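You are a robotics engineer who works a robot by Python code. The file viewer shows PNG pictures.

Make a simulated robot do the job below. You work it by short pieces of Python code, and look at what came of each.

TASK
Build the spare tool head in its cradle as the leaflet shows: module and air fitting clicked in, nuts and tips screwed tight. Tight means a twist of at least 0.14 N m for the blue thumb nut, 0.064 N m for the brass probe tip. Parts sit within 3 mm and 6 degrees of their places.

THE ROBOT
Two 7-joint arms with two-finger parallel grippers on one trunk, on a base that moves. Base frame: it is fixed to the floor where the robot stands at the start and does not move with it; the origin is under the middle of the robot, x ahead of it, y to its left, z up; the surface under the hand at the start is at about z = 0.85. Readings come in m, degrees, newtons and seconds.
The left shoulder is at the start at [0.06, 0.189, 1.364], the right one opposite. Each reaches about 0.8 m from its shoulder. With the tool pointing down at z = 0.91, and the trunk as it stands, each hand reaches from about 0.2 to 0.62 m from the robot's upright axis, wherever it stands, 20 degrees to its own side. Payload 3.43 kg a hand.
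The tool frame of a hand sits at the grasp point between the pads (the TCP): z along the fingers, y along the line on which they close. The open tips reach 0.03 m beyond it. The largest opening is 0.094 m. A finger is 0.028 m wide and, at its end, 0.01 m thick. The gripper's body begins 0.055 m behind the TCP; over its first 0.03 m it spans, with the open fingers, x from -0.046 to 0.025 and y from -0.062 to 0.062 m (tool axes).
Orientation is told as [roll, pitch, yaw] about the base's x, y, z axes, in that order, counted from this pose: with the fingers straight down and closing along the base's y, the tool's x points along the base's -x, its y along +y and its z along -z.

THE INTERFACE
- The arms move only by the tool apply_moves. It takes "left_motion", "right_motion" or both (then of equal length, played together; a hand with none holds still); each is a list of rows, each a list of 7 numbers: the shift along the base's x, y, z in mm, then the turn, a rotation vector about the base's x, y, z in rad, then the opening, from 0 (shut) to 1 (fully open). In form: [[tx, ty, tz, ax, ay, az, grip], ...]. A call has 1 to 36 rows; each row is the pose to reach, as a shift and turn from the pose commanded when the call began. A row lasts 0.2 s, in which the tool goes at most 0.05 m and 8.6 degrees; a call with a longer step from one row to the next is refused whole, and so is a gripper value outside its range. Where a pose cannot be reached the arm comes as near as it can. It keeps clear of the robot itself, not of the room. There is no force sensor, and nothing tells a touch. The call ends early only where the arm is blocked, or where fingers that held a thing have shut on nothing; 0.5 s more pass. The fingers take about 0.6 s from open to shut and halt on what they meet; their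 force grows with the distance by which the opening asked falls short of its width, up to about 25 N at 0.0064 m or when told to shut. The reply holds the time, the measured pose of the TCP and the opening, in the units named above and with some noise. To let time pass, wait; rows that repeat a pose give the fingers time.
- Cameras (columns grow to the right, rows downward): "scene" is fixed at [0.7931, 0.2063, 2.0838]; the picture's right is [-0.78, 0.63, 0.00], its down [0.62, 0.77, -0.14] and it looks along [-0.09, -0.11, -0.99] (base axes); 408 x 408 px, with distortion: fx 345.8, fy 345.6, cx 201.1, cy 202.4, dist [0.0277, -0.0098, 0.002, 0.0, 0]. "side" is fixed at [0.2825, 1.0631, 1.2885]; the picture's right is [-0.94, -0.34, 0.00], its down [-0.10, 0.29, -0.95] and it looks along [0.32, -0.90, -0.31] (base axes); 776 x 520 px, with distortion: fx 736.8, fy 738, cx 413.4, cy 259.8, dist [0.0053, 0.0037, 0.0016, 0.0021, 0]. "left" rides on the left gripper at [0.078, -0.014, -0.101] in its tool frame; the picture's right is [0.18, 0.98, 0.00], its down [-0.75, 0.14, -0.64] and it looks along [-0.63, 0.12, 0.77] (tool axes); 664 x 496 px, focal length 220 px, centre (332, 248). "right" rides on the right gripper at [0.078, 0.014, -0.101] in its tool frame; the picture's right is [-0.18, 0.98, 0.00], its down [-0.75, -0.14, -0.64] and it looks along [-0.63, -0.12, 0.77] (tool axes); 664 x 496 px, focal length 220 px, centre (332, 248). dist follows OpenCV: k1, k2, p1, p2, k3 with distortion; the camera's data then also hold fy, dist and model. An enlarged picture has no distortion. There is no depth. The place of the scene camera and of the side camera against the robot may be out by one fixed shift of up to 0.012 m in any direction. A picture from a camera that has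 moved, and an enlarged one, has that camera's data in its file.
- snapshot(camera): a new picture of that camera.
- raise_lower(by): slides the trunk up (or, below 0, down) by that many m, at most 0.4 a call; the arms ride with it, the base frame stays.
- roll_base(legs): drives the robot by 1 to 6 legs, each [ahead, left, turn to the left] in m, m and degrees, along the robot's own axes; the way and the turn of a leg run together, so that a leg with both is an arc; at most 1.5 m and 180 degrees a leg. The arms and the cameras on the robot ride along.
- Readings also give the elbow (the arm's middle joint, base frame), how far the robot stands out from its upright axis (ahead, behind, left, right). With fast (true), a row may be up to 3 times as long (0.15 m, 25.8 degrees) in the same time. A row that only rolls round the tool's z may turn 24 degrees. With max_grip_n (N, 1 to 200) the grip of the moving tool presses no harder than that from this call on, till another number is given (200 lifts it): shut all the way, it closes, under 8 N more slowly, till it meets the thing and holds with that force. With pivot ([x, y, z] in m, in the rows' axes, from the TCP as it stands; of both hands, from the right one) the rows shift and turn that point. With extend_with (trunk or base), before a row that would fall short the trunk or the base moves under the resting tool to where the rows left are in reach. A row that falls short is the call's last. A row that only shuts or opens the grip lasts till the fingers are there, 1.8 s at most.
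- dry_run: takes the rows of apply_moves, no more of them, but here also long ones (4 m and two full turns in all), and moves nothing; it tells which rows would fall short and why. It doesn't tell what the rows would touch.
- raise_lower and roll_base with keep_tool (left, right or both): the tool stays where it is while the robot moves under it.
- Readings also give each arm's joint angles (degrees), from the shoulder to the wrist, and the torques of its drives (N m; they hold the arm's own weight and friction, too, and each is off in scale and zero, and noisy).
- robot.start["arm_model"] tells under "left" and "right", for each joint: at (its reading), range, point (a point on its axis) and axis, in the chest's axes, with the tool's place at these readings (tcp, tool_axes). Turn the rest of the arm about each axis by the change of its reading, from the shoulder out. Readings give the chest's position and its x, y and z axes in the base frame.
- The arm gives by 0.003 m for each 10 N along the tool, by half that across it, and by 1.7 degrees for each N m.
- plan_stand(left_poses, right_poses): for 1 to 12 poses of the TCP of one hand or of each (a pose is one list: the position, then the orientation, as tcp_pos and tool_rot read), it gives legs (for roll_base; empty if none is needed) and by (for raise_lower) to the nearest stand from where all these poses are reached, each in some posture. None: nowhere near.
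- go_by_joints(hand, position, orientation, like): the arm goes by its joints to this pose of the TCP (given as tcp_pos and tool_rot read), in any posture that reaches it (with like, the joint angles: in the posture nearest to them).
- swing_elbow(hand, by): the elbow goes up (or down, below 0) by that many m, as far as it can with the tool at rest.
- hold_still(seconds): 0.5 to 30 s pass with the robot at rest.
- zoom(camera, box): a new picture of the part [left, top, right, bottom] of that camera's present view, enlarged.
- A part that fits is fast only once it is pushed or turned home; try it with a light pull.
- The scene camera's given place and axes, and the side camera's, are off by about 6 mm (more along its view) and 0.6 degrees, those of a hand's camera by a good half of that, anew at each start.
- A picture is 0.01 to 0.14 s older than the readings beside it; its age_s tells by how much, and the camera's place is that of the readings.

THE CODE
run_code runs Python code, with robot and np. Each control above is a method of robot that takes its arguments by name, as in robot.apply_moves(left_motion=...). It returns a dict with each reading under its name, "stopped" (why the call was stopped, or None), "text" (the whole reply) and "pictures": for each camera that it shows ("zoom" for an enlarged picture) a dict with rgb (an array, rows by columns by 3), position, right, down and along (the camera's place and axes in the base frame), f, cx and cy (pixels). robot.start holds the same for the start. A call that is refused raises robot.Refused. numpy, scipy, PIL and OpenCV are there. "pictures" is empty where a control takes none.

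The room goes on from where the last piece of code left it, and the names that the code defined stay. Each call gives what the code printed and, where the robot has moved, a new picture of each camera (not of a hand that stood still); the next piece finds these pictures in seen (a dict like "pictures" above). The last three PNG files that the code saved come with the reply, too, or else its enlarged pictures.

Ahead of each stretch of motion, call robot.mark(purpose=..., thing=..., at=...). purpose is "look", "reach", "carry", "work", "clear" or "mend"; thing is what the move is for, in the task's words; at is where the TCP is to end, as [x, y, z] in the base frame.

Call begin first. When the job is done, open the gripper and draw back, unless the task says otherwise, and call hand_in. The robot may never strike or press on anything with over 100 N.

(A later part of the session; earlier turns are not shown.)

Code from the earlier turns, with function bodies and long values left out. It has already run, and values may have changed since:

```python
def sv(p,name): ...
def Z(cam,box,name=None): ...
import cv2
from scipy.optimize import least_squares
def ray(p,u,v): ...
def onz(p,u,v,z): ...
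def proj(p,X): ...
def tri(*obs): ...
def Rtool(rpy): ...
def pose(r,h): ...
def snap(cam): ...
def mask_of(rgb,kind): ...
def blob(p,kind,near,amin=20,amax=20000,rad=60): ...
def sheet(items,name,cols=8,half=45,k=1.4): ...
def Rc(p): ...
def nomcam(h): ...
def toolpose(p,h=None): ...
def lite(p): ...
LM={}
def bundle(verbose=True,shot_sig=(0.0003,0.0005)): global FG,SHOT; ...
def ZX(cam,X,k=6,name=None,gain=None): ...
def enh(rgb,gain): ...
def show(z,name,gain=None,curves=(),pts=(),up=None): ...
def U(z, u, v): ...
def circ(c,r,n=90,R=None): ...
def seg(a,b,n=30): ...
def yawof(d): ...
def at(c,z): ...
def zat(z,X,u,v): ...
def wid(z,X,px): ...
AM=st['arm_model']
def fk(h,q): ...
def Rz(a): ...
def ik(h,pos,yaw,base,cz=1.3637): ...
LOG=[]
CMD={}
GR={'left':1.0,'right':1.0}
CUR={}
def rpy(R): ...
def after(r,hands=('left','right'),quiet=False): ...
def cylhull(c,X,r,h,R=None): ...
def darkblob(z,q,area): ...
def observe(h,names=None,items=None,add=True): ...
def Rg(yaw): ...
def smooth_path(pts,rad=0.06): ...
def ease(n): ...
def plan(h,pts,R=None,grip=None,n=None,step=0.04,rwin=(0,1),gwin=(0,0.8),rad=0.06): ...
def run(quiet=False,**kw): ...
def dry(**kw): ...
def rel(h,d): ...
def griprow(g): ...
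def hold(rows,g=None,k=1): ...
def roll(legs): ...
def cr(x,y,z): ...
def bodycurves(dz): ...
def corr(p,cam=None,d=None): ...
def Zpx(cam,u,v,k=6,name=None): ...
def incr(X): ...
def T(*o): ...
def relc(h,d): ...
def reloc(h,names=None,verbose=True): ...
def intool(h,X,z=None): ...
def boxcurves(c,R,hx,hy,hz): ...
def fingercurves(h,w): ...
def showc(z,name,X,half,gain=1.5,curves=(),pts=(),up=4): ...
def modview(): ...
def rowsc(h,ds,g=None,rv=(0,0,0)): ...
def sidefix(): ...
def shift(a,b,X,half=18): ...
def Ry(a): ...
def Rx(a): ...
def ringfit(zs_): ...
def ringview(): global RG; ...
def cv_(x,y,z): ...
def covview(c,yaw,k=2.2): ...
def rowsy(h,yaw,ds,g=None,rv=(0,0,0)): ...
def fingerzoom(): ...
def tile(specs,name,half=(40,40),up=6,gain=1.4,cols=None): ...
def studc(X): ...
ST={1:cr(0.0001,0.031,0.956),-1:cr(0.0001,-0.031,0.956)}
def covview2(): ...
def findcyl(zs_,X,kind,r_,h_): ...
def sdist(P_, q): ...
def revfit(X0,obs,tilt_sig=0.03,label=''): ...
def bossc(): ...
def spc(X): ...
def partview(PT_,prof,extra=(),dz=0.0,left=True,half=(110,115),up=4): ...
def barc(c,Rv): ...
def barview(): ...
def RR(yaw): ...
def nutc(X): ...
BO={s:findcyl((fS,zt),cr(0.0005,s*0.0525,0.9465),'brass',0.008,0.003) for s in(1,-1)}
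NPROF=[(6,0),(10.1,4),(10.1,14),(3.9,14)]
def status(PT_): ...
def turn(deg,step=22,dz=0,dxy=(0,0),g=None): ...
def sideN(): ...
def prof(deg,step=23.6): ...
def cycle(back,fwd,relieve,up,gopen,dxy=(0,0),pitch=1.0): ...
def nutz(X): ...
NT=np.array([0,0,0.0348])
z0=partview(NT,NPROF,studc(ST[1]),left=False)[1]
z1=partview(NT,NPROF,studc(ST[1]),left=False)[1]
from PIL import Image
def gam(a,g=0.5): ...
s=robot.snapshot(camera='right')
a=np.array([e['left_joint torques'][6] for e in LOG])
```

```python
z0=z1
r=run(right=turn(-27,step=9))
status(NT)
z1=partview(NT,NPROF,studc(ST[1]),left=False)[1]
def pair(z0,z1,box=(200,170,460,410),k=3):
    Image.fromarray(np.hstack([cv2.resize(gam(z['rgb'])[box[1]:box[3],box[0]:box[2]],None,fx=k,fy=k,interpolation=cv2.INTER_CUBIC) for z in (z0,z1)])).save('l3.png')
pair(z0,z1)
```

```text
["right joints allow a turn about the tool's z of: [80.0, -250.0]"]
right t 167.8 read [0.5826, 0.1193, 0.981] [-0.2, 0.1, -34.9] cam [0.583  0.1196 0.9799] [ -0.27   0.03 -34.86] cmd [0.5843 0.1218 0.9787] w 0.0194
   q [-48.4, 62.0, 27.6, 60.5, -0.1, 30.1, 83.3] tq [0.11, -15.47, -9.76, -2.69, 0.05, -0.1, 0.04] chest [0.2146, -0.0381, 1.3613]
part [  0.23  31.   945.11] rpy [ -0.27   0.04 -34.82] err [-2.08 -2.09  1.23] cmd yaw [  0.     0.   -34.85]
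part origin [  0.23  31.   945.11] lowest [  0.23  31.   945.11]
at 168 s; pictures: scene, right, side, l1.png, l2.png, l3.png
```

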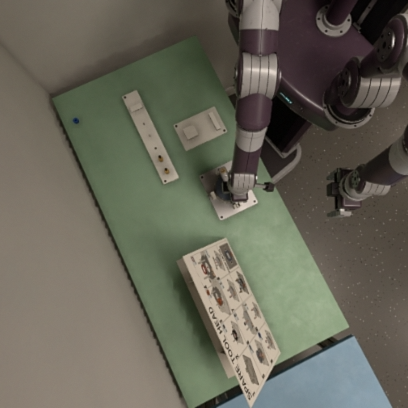

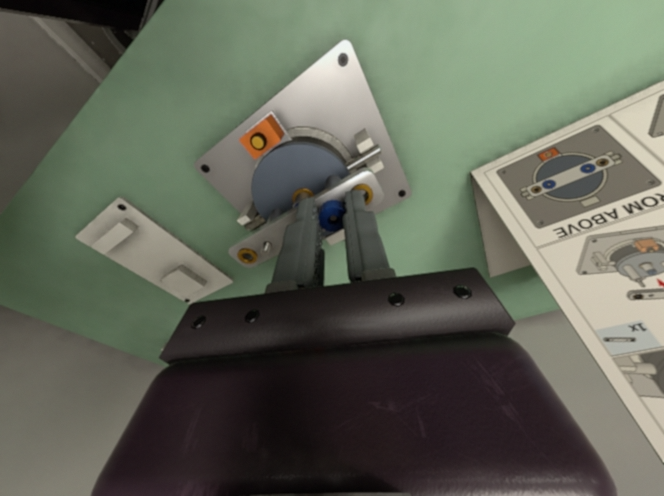

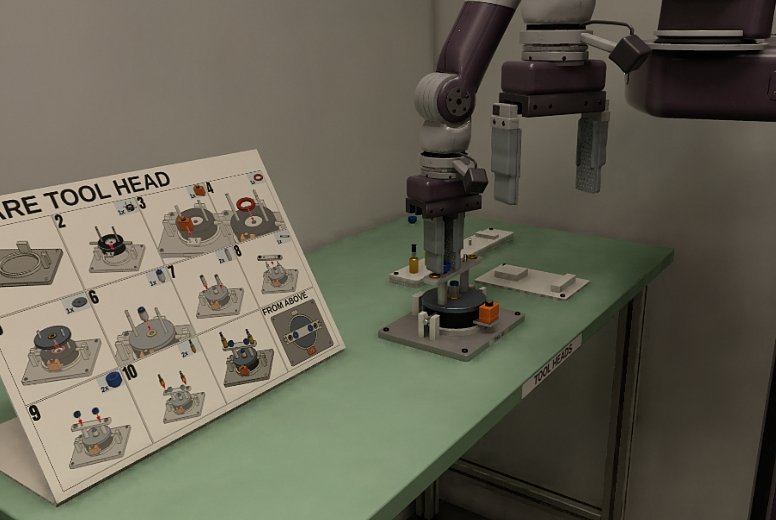

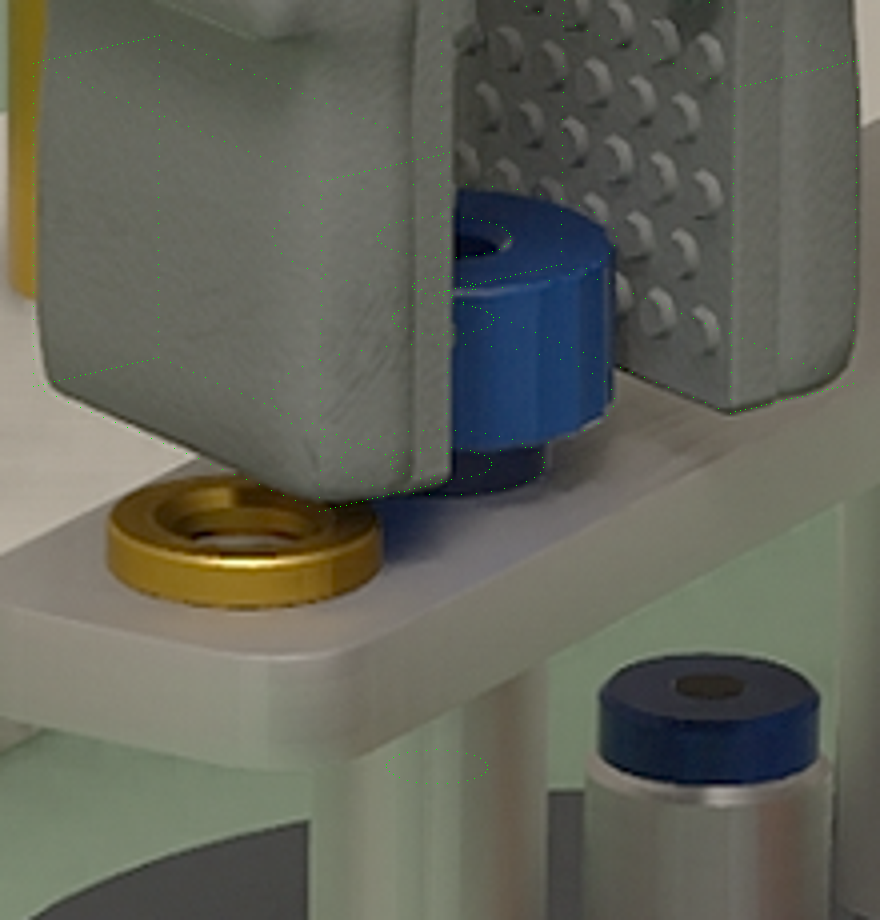

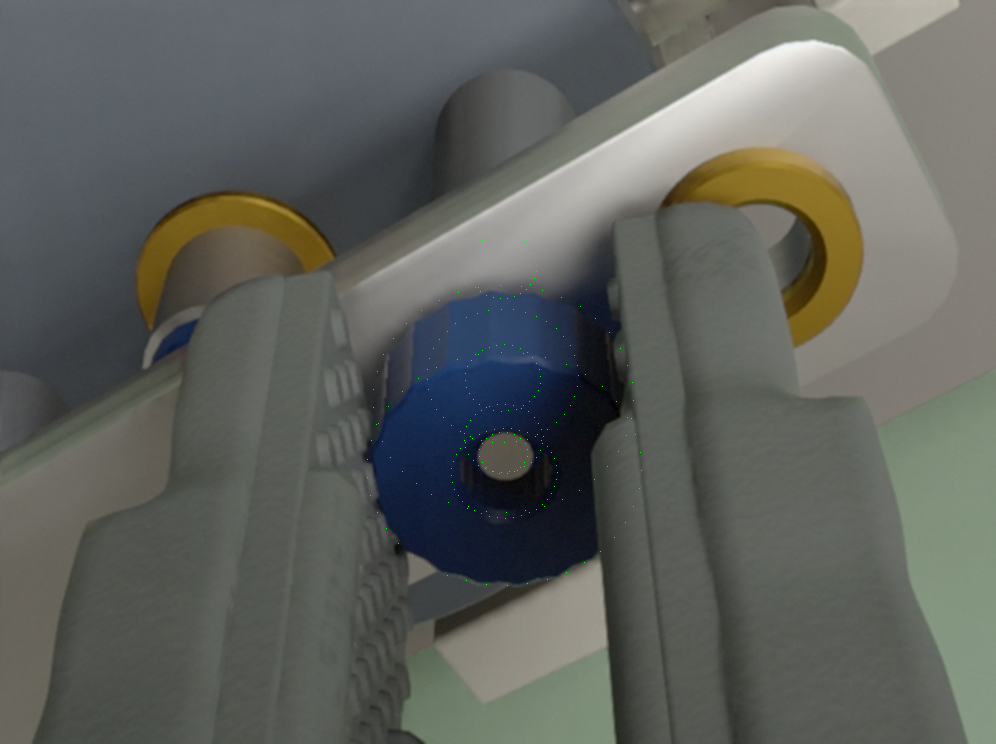

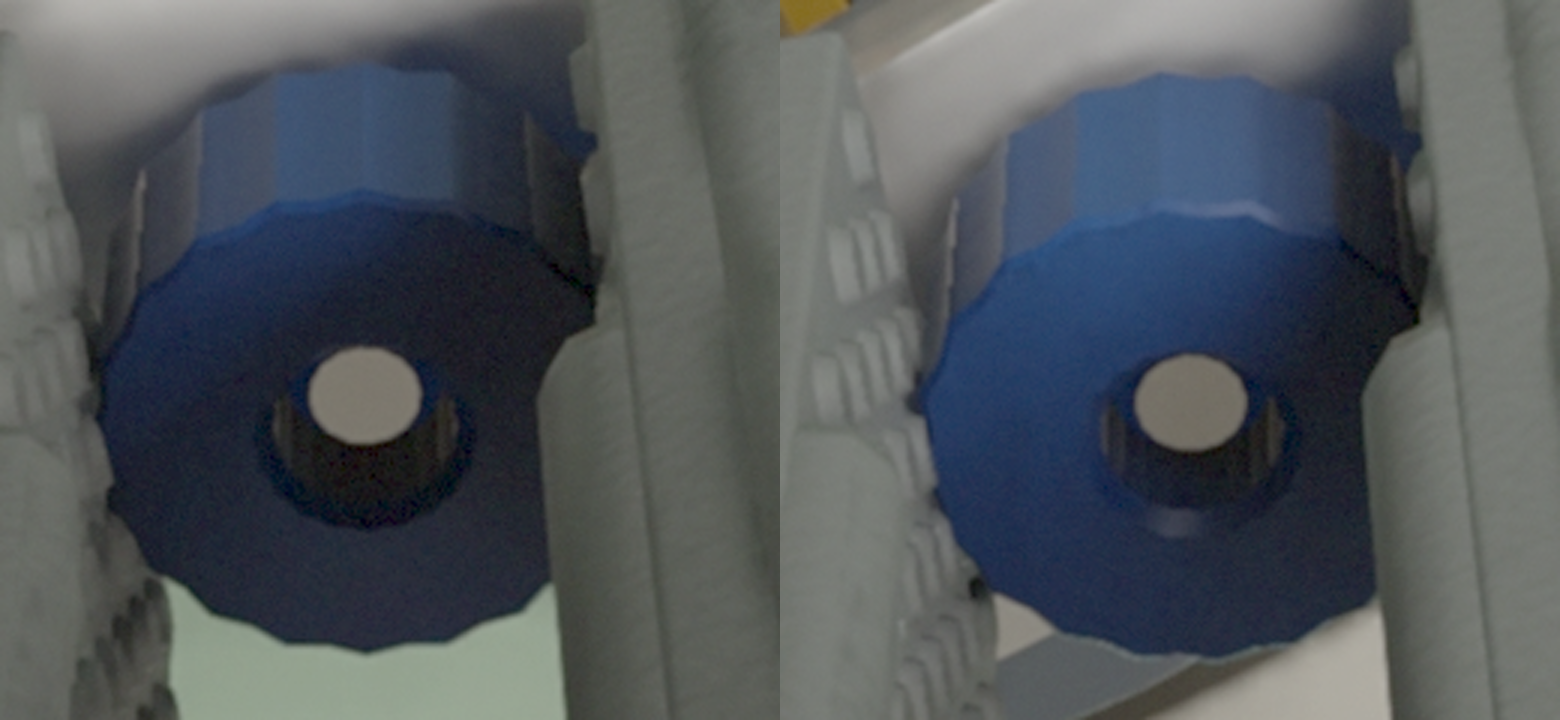

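```python
def rectify(z,X,half=0.014,n=420):
    g=np.linspace(-half,half,n);xx,yy=np.meshgrid(g,-g);P=np.c_[X[0]+xx.ravel(),X[1]+yy.ravel(),np.full(n*n,X[2])]
    uv=proj(corr(z),P).astype(np.float32).reshape(n,n,2);return cv2.remap(gam(z['rgb']),uv[...,0],uv[...,1],cv2.INTER_CUBIC)
RA=[rectify(z,at(ST[1],0.959)) for z in (z0,z1)]
z0=z1
r=run(right=griprow(0)+turn(-30,step=8),max_grip_n=200)
status(NT)
z1=partview(NT,NPROF,studc(ST[1]),left=False)[1]
RA.append(rectify(z1,at(ST[1],0.959)));Image.fromarray(np.hstack(RA)).save('l3.png')
```

```text
["right joints allow a turn about the tool's z of: [50.0, -280.0]"]
right t 169.0 read [0.583, 0.1189, 0.9811] [-0.1, 0.1, -64.7] cam [0.584  0.1199 0.98  ] [ -0.03   0.13 -64.69] cmd [0.5843 0.1218 0.9787] w 0.0188
   q [-48.3, 61.7, 27.9, 60.8, 0.2, 29.6, 112.8] tq [0.8, -14.84, -8.48, -1.56, 0.17, 0.31, 0.13] chest [0.215, -0.0378, 1.3613]
part [  0.58  30.69 945.24] rpy [ -0.08   0.13 -64.58] err [-1.85 -2.64  1.37] cmd yaw [  0.     0.   -64.85]
part origin [  0.58  30.69 945.24] lowest [  0.58  30.69 945.24]
at 169 s; pictures: scene, right, side, l1.png, l2.png, l3.png
```

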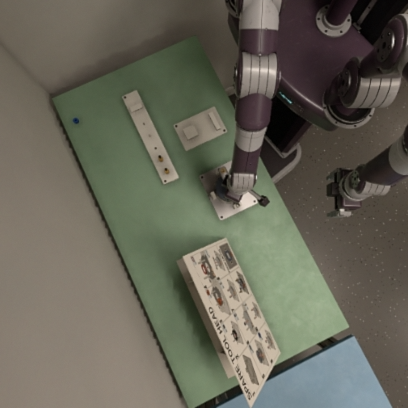

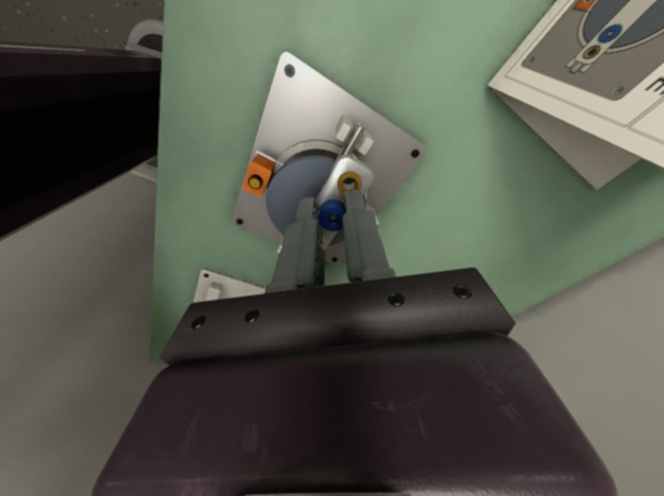

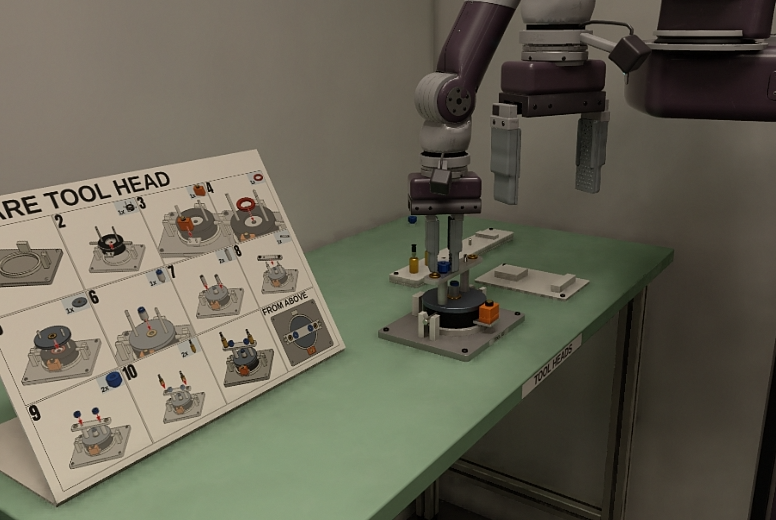

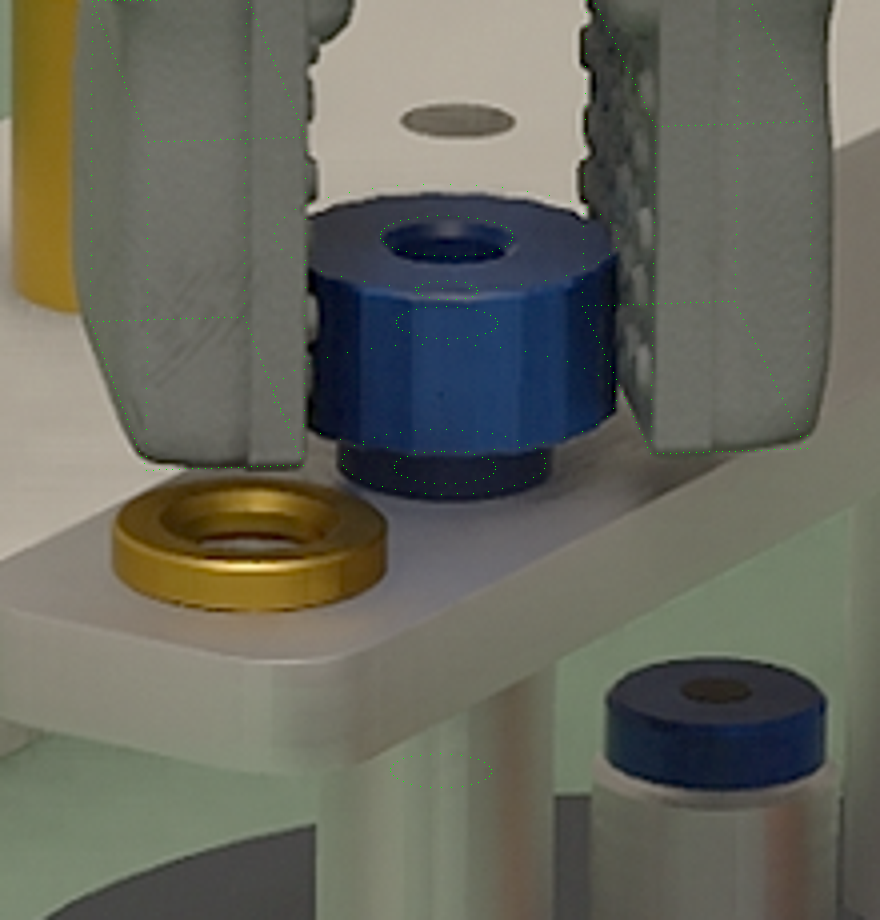

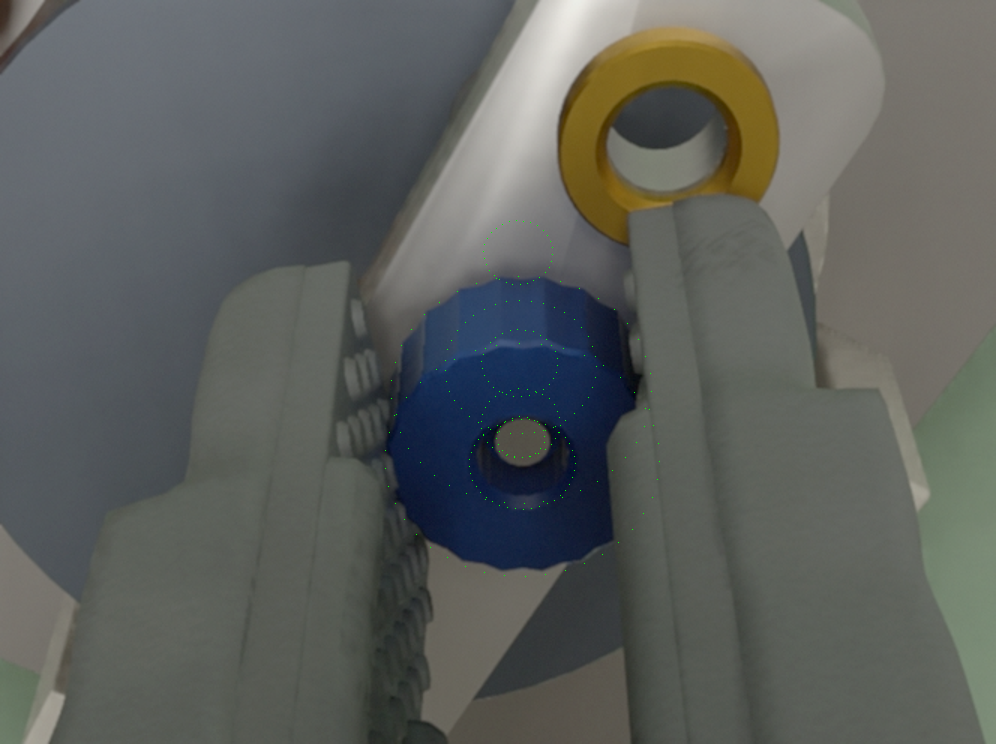

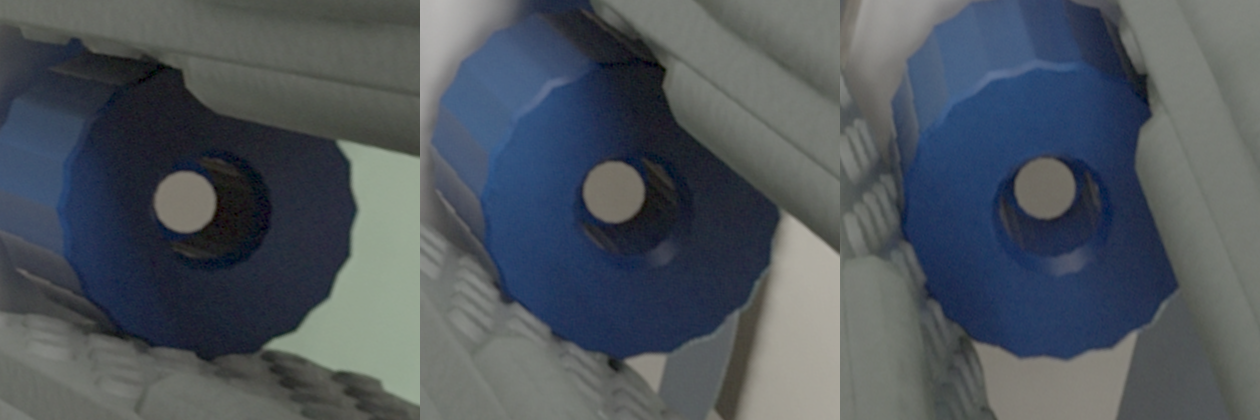

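```python
def phase(im,N=18):
    # facet phase of the nut outline in a rectified top view
    a=im.astype(float);n=a.shape[0];b=(a[...,2]-a[...,0])/(a.sum(2)+1)
    th=np.radians(np.arange(0,360,1.));rs=np.arange(135,165,0.25);out=[]
    from scipy.ndimage import map_coordinates,gaussian_filter
    b=gaussian_filter(b,1.2)
    for t in th:
        v=map_coordinates(b,[n/2-rs*np.sin(t),n/2+rs*np.cos(t)],order=1);d=-np.gradient(v);k=d.argmax();out.append((rs[k],d[k],v[-1]))
    out=np.array(out);ok=(out[:,2]<0.01)&(out[:,1]>0.002)
    A=np.c_[np.ones(360),np.cos(th),np.sin(th),np.cos(N*th),np.sin(N*th)]
    s=least_squares(lambda c:A[ok]@c-out[ok,0],[148,0,0,0,0],loss='cauchy',f_scale=0.7).x
    return round(float(np.degrees(np.arctan2(s[4],s[3]))/N),1),round(float(np.hypot(s[3],s[4])),2),int(ok.sum())
r=run(right=turn(-14,step=7))
status(NT)
z1=partview(NT,NPROF,studc(ST[1]),left=False)[1]
RA.append(rectify(z1,at(ST[1],0.959)));Image.fromarray(np.hstack(RA[-3:])).save('l3.png')
print([phase(i) for i in RA])
```

```text
["right joints allow a turn about the tool's z of: [40.0, -300.0]"]
right t 170.0 read [0.5828, 0.119, 0.9809] [-0.1, -0.1, -78.7] cam [0.5835 0.1193 0.9788] [ -0.06   0.03 -78.8 ] cmd [0.5843 0.1218 0.9787] w 0.019
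   q [-48.3, 61.8, 27.7, 60.6, 0.1, 29.8, 127.1] tq [0.74, -13.91, -7.77, -1.41, 0.1, 0.1, 0.13] chest [0.2147, -0.0381, 1.3613]
part [  0.34  30.63 944.98] rpy [ -0.09   0.02 -78.79] err [-2.12 -2.6   1.1 ] cmd yaw [  0.     0.   -78.85]
part origin [  0.34  30.63 944.98] lowest [  0.34  30.63 944.98]
[(3.5, 1.45, 184), (0.2, 1.11, 159), (-1.8, 1.68, 114), (-6.8, 1.31, 140)]
at 170 s; pictures: scene, right, side, l1.png, l2.png, l3.png
```

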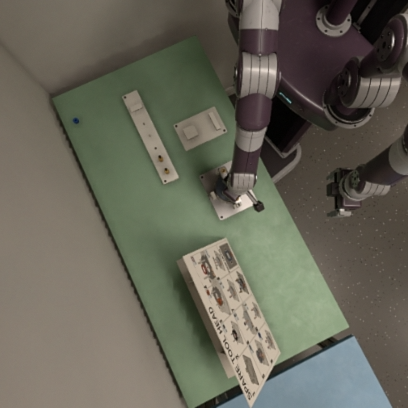

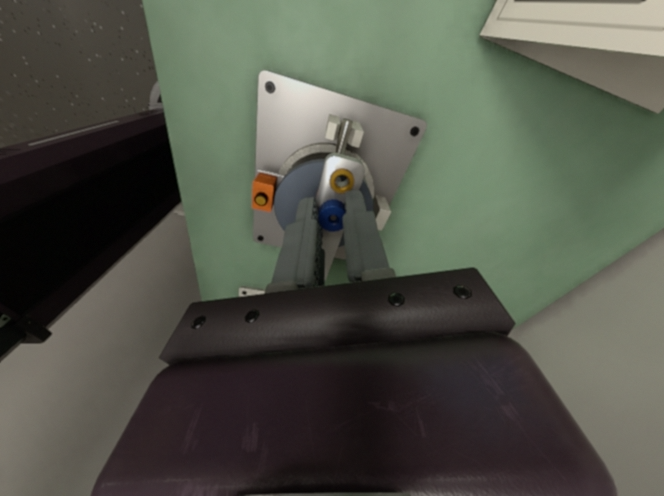

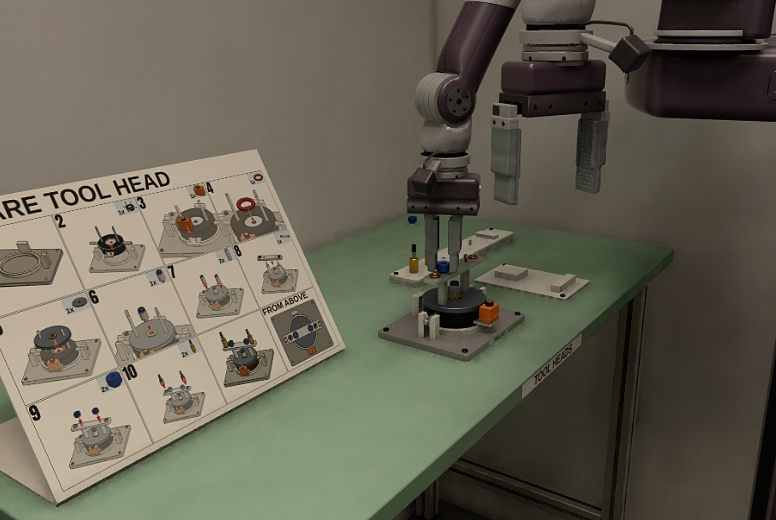

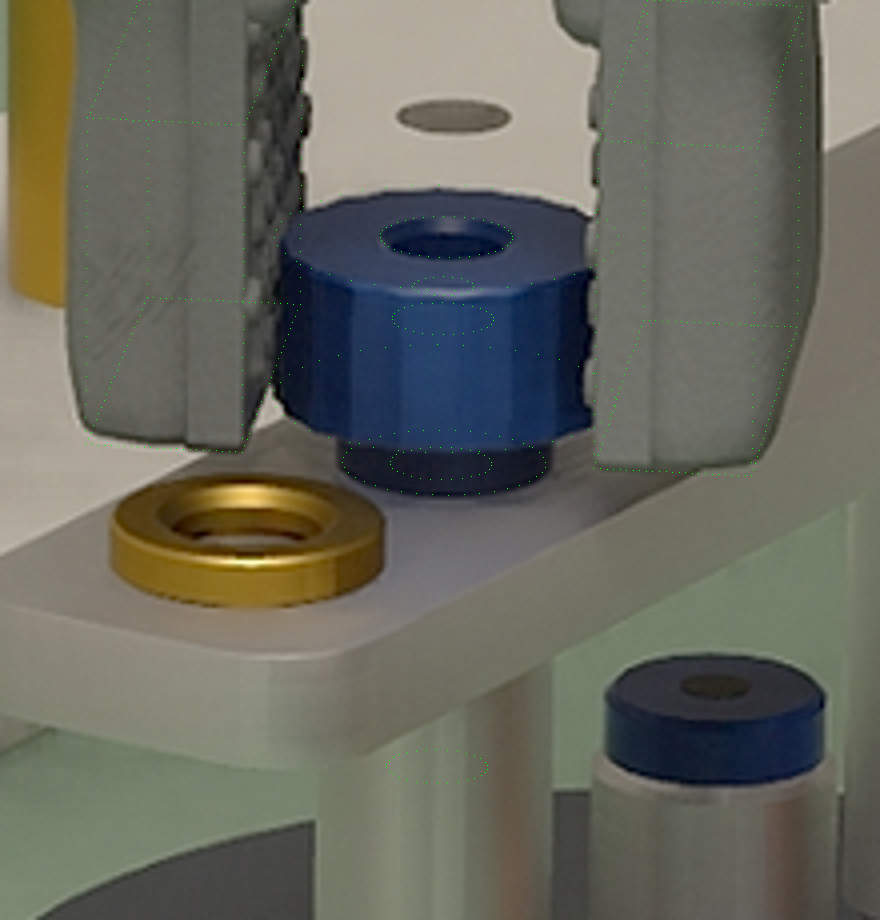

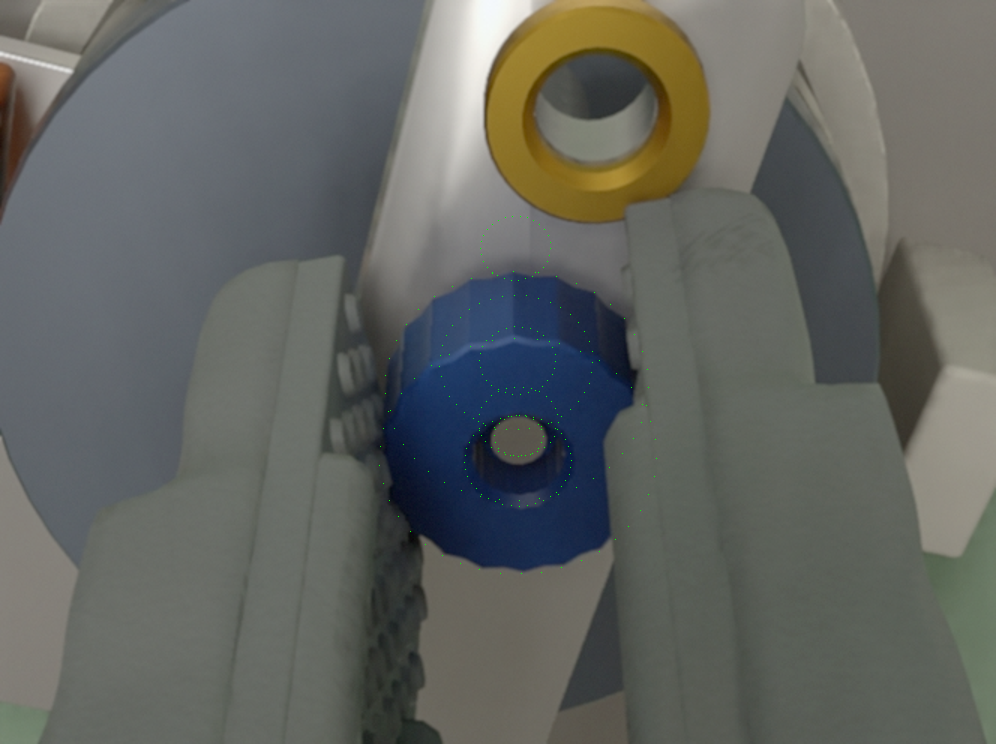

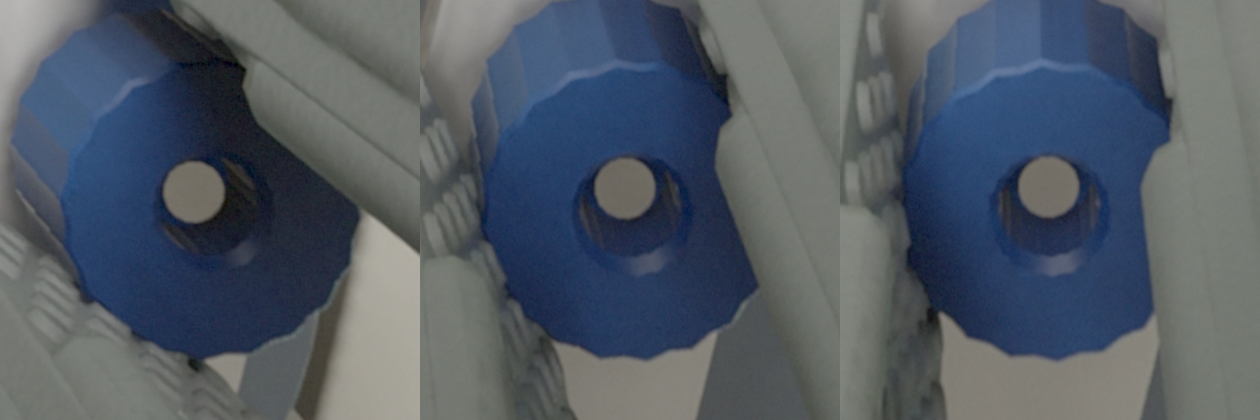

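```python
for N in (18,19,20,21,22): print(N,[phase(i,N) for i in RA])
for e in LOG[-10:]: print(e['time_s'],e['right_tool_rot'][2],rpy(e['right_cam'][1])[2].round(2),rpy(e['right_cmd'][1])[2].round(2),e['right_joint torques'][6],e['right_grip_width'])
d=np.array([[((e['right_tool_rot'][2]-rpy(e['right_cmd'][1])[2]+180)%360-180),((rpy(e['right_cam'][1])[2]-rpy(e['right_cmd'][1])[2]+180)%360-180),e['right_joint torques'][6]] for e in LOG[-40:]])
print(d.round(2))
```

```text
18 [(3.5, 1.45, 184), (0.2, 1.11, 159), (-1.8, 1.68, 114), (-6.8, 1.31, 140)]
19 [(1.0, 1.89, 184), (0.1, 1.16, 159), (-7.5, 1.88, 114), (7.4, 1.84, 140)]
20 [(-0.2, 2.05, 184), (-2.6, 1.99, 159), (6.3, 1.88, 114), (2.6, 2.13, 140)]
21 [(-0.9, 1.28, 184), (-3.9, 1.9, 159), (1.8, 1.83, 114), (-2.0, 1.86, 140)]
22 [(-0.1, 0.78, 184), (-4.9, 1.2, 159), (-1.7, 1.5, 114), (-6.2, 1.17, 140)]
133.5 108.1 108.16 108.15 -0.02 0.0185
136.3 -117.8 -117.8 -117.85 -0.02 0.0185
144.1 -118.1 -118.04 -117.85 -0.03 0.0185
152.0 -118.4 -118.2 -117.85 -0.07 0.0186
160.0 -118.0 -118.04 -117.85 -0.03 0.0191
165.9 12.1 12.1 12.15 0.07 0.0189
166.8 -8.0 -8.02 -7.85 -0.02 0.0194
167.8 -34.9 -34.86 -34.85 0.04 0.0194
169.0 -64.7 -64.69 -64.85 0.13 0.0188
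170.0 -78.7 -78.8 -78.85 0.13 0.019
[[-0.26 -0.33 -0.01]
 [-0.36 -0.27 -0.01]
 [-0.26 -0.29 -0.08]
 [-0.36 -0.37 -0.01]
 [-0.36 -0.22 -0.04]
 [-0.25 -0.32 -0.02]
 [-0.35 -0.44 -0.07]
 [-0.35 -0.33 -0.07]
 [-0.35 -0.31  0.  ]
 [-0.35 -0.28 -0.05]
 [-0.35 -0.35 -0.05]
 [-0.35 -0.27 -0.02]
 [-0.35 -0.35 -0.03]
 [-0.35 -0.36 -0.01]
 [-0.45 -0.4  -0.07]
 [-0.55 -0.4  -0.01]
 [-0.55 -0.32 -0.04]
 [-0.55 -0.38 -0.02]
 [-0.23 -0.09 -0.03]
 [-0.23 -0.15 -0.08]
 [-0.35 -0.28  0.  ]
 [-0.25 -0.29 -0.06]
 [-0.35 -0.26 -0.11]
 [-0.25 -0.25  0.  ]
 [-0.15 -0.12 -0.02]
 [-0.15 -0.16 -0.04]
 [-0.15 -0.04 -0.08]
 [-0.15  0.1  -0.06]
 [-0.15  0.    0.  ]
 [-0.15 -0.02 -0.03]
 [-0.05  0.01 -0.02]
 [ 0.05  0.05 -0.02]
 [-0.25 -0.19 -0.03]
 [-0.55 -0.35 -0.07]
 [-0.15 -0.19 -0.03]
 [-0.05 -0.05  0.07]
 [-0.15 -0.17 -0.02]
 [-0.05 -0.01  0.04]
 [ 0.15  0.16  0.13]
 [ 0.15  0.05  0.13]]
at 170 s; pictures: none, as the robot has not moved
```

```python
r=run(right=turn(-34,step=12))
status(NT)
z1=partview(NT,NPROF,studc(ST[1]),left=False)[1]
RA.append(rectify(z1,at(ST[1],0.959)));Image.fromarray(np.hstack(RA[-3:])).save('l3.png')
print([phase(i,20) for i in RA])
```

```text
["right joints allow a turn about the tool's z of: [10.0, -330.0]"]
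right t 170.9 read [0.5826, 0.1193, 0.9801] [-0.1, -0.1, -113.1] cam [0.5826 0.1191 0.9803] [  -0.08   -0.11 -113.06] cmd [0.5843 0.1218 0.9787] w 0.0187
   q [-48.4, 62.0, 27.6, 60.5, 0.0, 29.9, 161.4] tq [-0.65, -14.66, -8.14, -1.32, 0.35, 0.4, 0.14] chest [0.2146, -0.0378, 1.3627]
part [  0.35  31.58 944.79] rpy [  -0.08   -0.1  -113.01] err [-1.86 -1.64  0.91] cmd yaw [   0.      0.   -112.85]
part origin [  0.35  31.58 944.79] lowest [  0.35  31.58 944.79]
[(-0.2, 2.05, 184), (-2.6, 1.99, 159), (6.3, 1.88, 114), (2.6, 2.13, 140), (2.6, 1.89, 166)]
at 171 s; pictures: scene, right, side, l1.png, l2.png, l3.png
```

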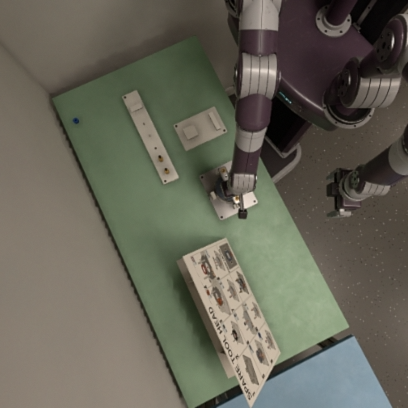

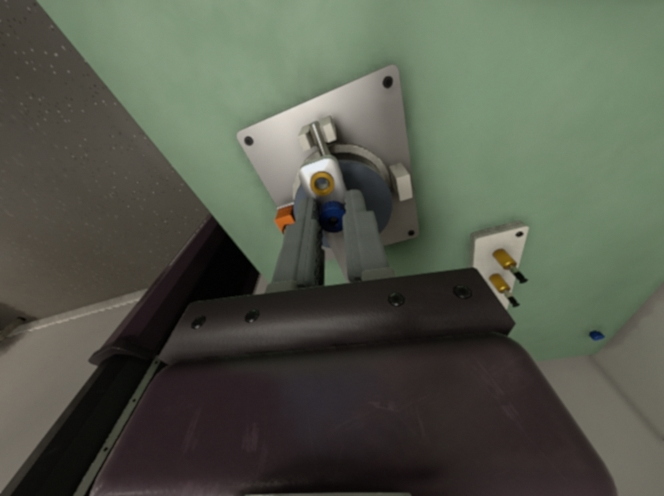

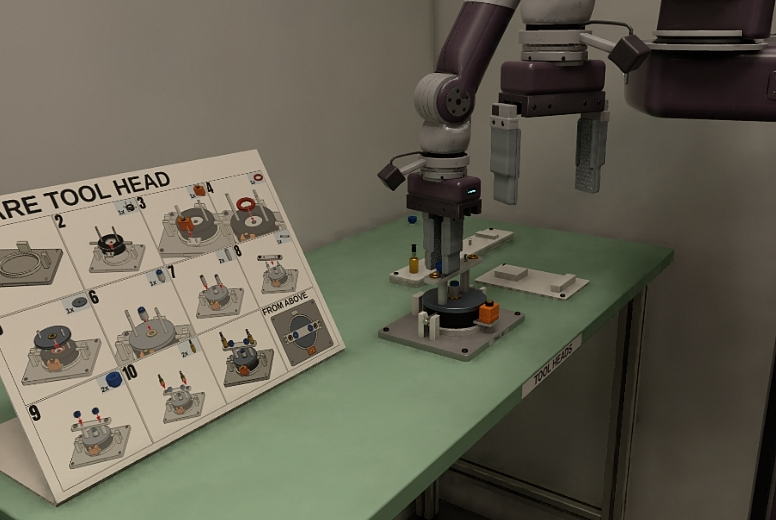

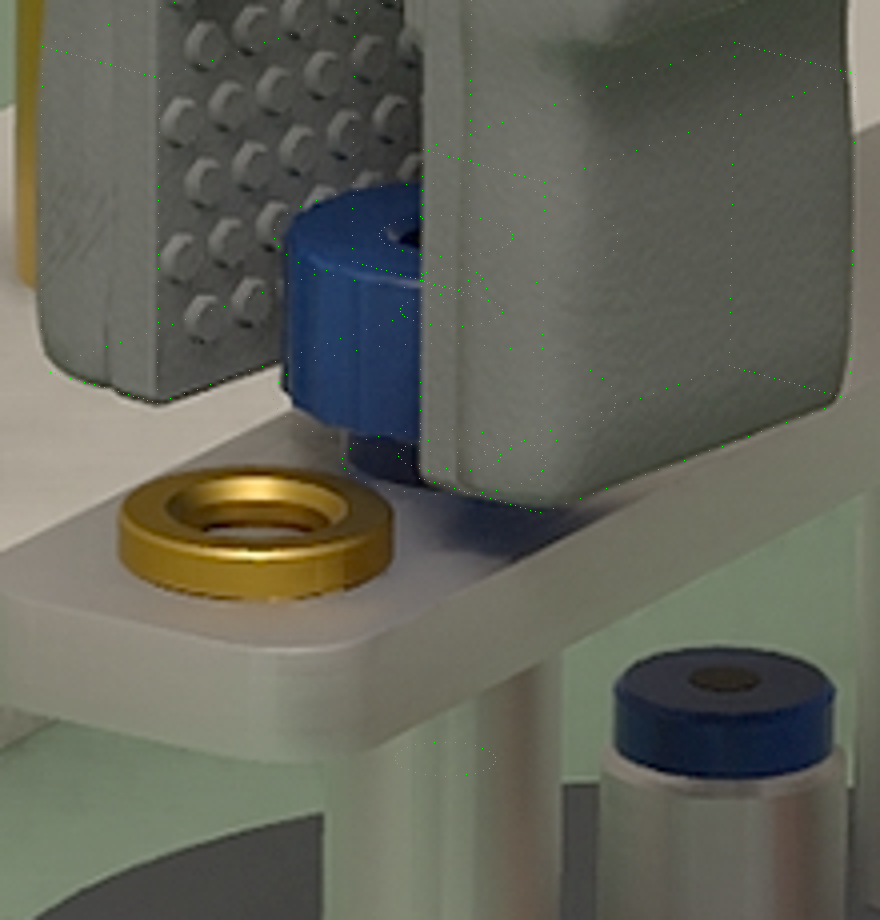

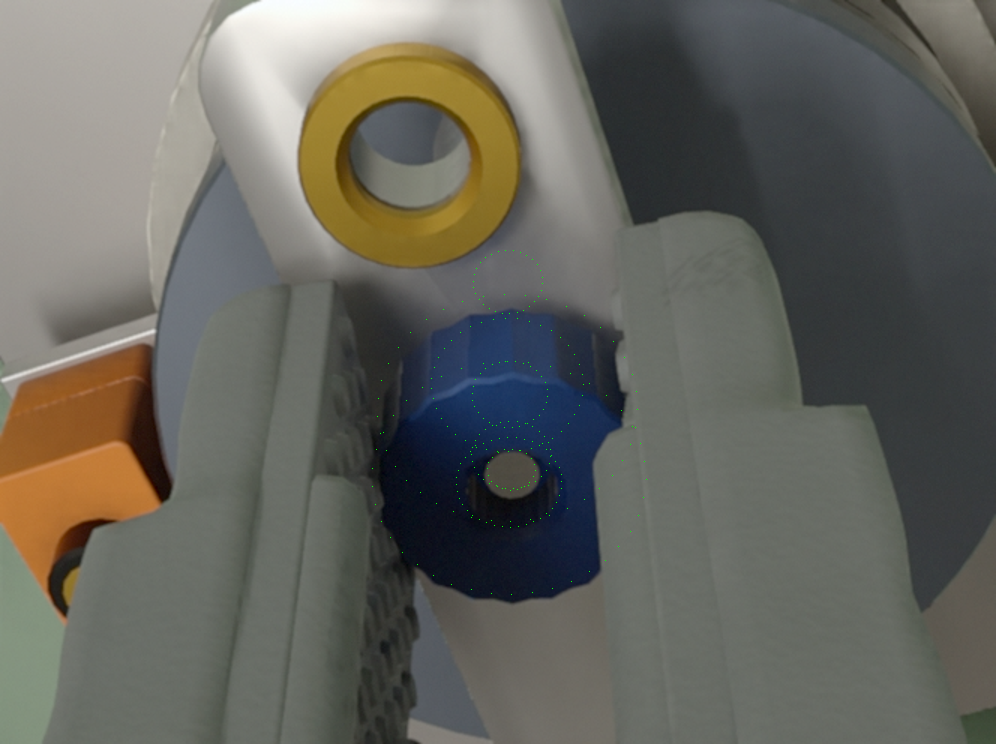

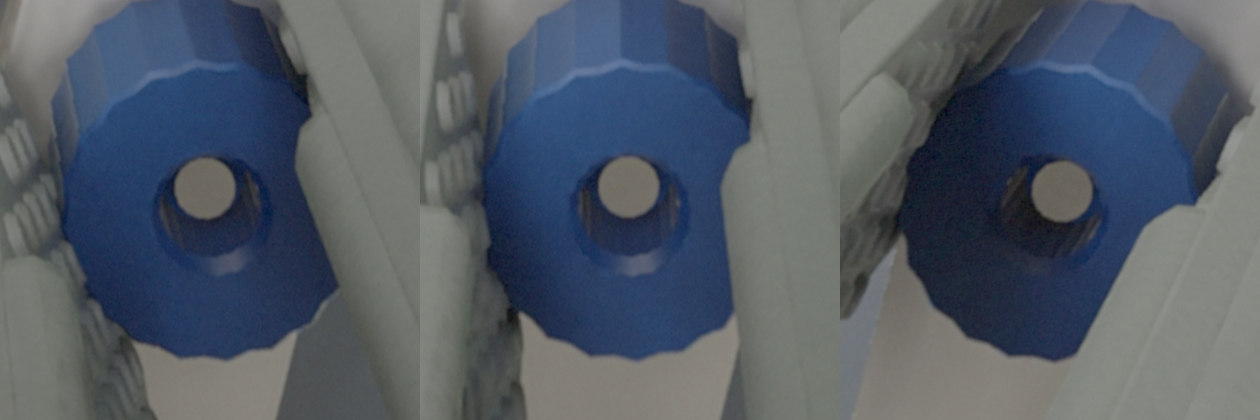

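```python
N2=LM['nut2'].copy();print(N2)
for b in [(0.2975,-0.113,0),(0.30,-0.105,0)]:
    print(b,[ik('right',p,y,b) for p,y in [(at(N2,0.8835),-14),(at(ST[-1],0.979),0),(at(BO[1],0.99),0),(at(LM['tip2'],0.907),90)]])
p1=np.array([0.69,-0.31,1.0])
robot.mark(purpose='clear',thing='blue thumb nut',at=[float(x) for x in CMD['right'][0]])
rows=griprow(0.4)
GRs=GR['right'];GR['right']=0.4
rows2=plan('right',[rel('right',(0,0,55)),p1],R=RR(-14),rwin=(0.04,1),rad=0.035);GR['right']=GRs
print(len(rows2));dry(right=rows+rows2)
```

```text
[ 0.8404 -0.4641  0.8577]
(0.2975, -0.113, 0) [(array([ 19., 103.,  -3.,  38.,  -0.,  42.,  -5.]), 0.0), (array([-60.,  62.,  19.,  81.,   0.,  18.,  59.]), 0.0), (array([-62.,  74.,   8.,  63.,   0.,  35.,  62.]), 0.0), (array([-25.,  70.,  24.,  80.,   0.,   7., -66.]), 0.0)]
(0.3, -0.105, 0) [(array([ 19., 103.,  -3.,  38.,  -0.,  42.,  -5.]), 0.0), (array([-59.,  61.,  20.,  83.,   0.,  16.,  59.]), 0.0), (array([-62.,  72.,   9.,  65.,   0.,  33.,  62.]), 0.0), (array([-24.,  69.,  24.,  81.,   1.,   6., -67.]), 0.0)]
19
every row is in reach
at 171 s; pictures: scene, side
```

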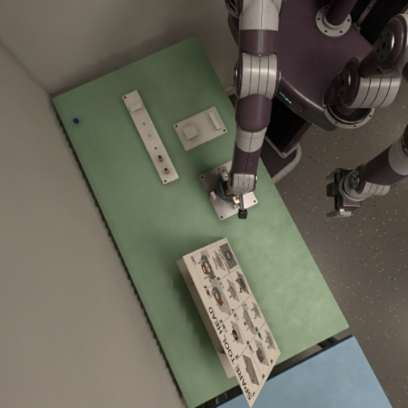

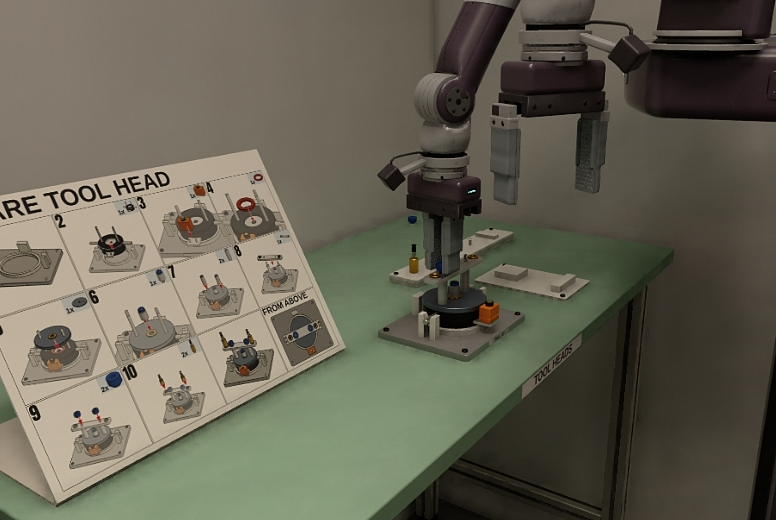

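```python
robot.mark(purpose='reach',thing='second blue thumb nut',at=[float(N2[0]),float(N2[1]),0.8835])
r=run(right=rows+rows2)
def roll2(legs,keep=None):
    before={h:(CUR[h][0]+np.array(LOG[-1][h+'_tcp_pos']))/2 for h in CUR};yb=rpy(CUR['right'][1])[2]
    r=after(robot.roll_base(legs=legs,**({'keep_tool':keep} if keep else {})))
    dy=(rpy(CUR['right'][1])[2]-yb+180)%360-180
    for h in CUR: CMD[h]=(CMD[h][0]+(CUR[h][0]+np.array(r[h+'_tcp_pos']))/2-before[h],(Rz(dy) if h!=keep else np.eye(3))@CMD[h][1])
    print(r['robot x, y, heading'],dy);return r
print(nutz(ST[1]))
print(r['text'])
```

```text
["right joints allow a turn about the tool's z of: [170.0, -170.0]"]
right t 175.6 read [0.6888, -0.3147, 0.9998] [0.1, -0.1, -13.7] cam [ 0.6888 -0.3146  0.9994] [ -0.03  -0.15 -13.85] cmd [ 0.69 -0.31  1.  ] w 0.0378
   q [11.7, 50.8, 34.0, 72.4, 0.0, 22.5, 2.1] tq [0.08, -14.17, -8.84, -1.78, -0.04, -0.04, 0.0] chest [0.2159, -0.0391, 1.3623]
-0.3
time_s: 175.6
left_tcp_pos: [0.4097, 0.3143, 1.1401]
left_tool_rot: [-0.4, 0.3, -41.7]
left_grip_width: 0.0939
left_joint angles: [50.4, 5.1, 38.7, 129.7, -2.5, 6.7, -89.6]
left_joint torques: [-0.57, -6.74, -5.19, -1.7, -0.07, -0.02, 0.05]
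left_elbow: [0.3694, 0.2625, 1.6105]
right_tcp_pos: [0.6888, -0.3147, 0.9998]
right_tool_rot: [0.1, -0.1, -13.7]
right_grip_width: 0.0378
right_joint angles: [11.7, 50.8, 34.0, 72.4, 0.0, 22.5, 2.1]
right_joint torques: [0.08, -14.17, -8.84, -1.78, -0.04, -0.04, 0.0]
right_elbow: [0.5555, -0.2885, 1.4417]
right joints allow a turn about the tool's z of: [170.0, -170.0]
trunk travel left (down, up): [-0.934, 0.056]
robot x, y, heading: [0.2125, -0.038, 0.1]
stands out: [0.523, 0.255, 0.416, 0.327]
chest position: [0.2159, -0.0391, 1.3623]
chest axes: [[1.0, -0.0003, -0.0014], [0.0003, 1.0, -0.0001], [0.0014, 0.0001, 1.0]]
at 176 s; pictures: scene, right, side, 1117_zoom.png
```

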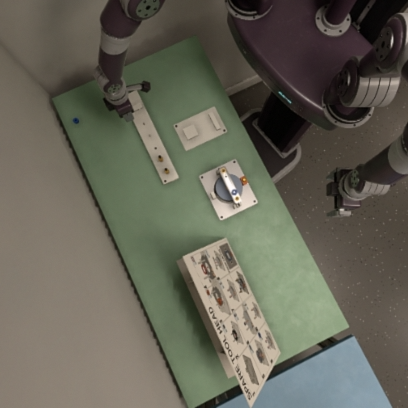

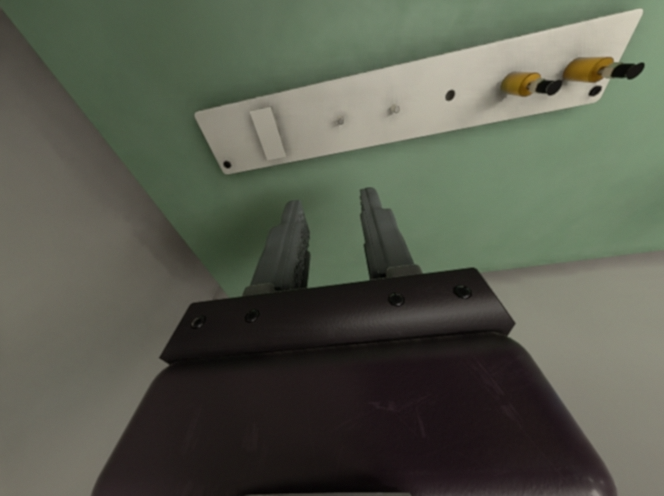

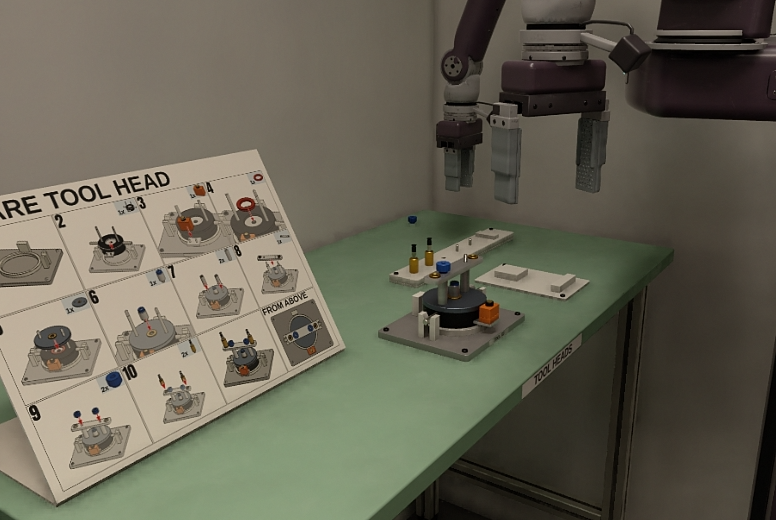

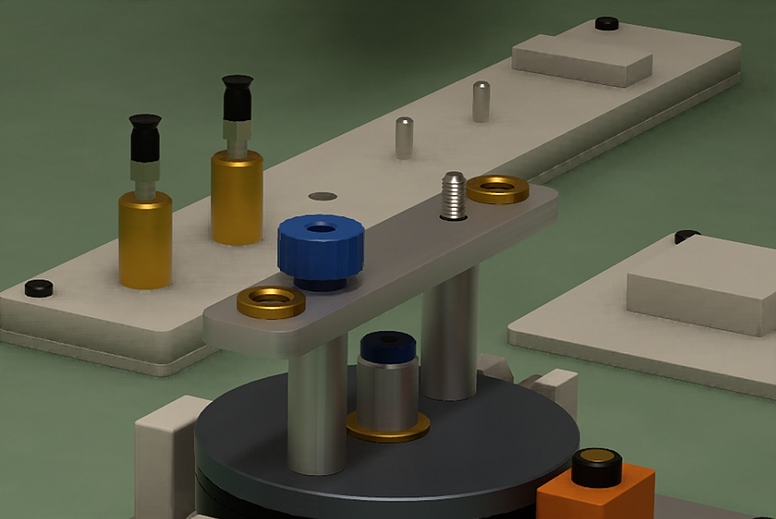

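```python
print(ik('left',(0.41,0.314,1.14),-42,(0.2975,-0.11,0)),AM['left']['range'])
r=roll2([[0.085,-0.072,0]],'left');print(r['text'])
```

```text
(array([  77.,   12.,   32.,  128.,   -1.,    8., -118.]), 0.0) [[-129.0, 129.0], [-18.0, 155.0], [-26.0, 95.0], [2.0, 147.0], [-164.0, 164.0], [-115.0, 55.0], [-172.0, 172.0]]
left t 178.4 read [0.4106, 0.3119, 1.14] [-0.4, 0.3, -41.7] cam [0.4105 0.3119 1.1398] [ -0.37   0.27 -41.83] cmd [0.41 0.31 1.14] w 0.0939
   q [77.7, 9.9, 34.9, 125.7, -2.1, 9.6, -117.4] tq [-0.7, -7.84, -5.65, -2.08, -0.04, -0.06, 0.03] chest [0.2999, -0.1126, 1.362]
right t 178.4 read [0.7721, -0.3874, 1.0017] [0.0, -0.1, -14.0] cam [ 0.7722 -0.3889  1.0018] [ -0.01   0.   -13.93] cmd [ 0.69 -0.31  1.  ] w 0.0378
   q [11.8, 50.9, 33.9, 72.4, 0.1, 22.7, 2.1] tq [0.38, -13.33, -9.33, -2.2, -0.03, 0.07, 0.0] chest [0.2999, -0.1126, 1.362]
[0.2968, -0.1112, -0.1] -0.08046587258709792
time_s: 178.4
left_tcp_pos: [0.4106, 0.3119, 1.14]
left_tool_rot: [-0.4, 0.3, -41.7]
left_grip_width: 0.0939
left_joint angles: [77.7, 9.9, 34.9, 125.7, -2.1, 9.6, -117.4]
left_joint torques: [-0.7, -7.84, -5.65, -2.08, -0.04, -0.06, 0.03]
left_elbow: [0.3942, 0.2325, 1.6068]
right_tcp_pos: [0.7721, -0.3874, 1.0017]
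right_tool_rot: [0.0, -0.1, -14.0]
right_grip_width: 0.0378
right_joint angles: [11.8, 50.9, 33.9, 72.4, 0.1, 22.7, 2.1]
right_joint torques: [0.38, -13.33, -9.33, -2.2, -0.03, 0.07, 0.0]
right_elbow: [0.6388, -0.3603, 1.4412]
trunk travel left (down, up): [-0.934, 0.056]
robot x, y, heading: [0.2968, -0.1112, -0.1]
stands out: [0.522, 0.257, 0.488, 0.327]
chest position: [0.2999, -0.1126, 1.362]
chest axes: [[1.0, -0.0003, -0.001], [0.0003, 1.0, -0.0002], [0.001, 0.0002, 1.0]]
at 178 s; pictures: scene, right, side
```

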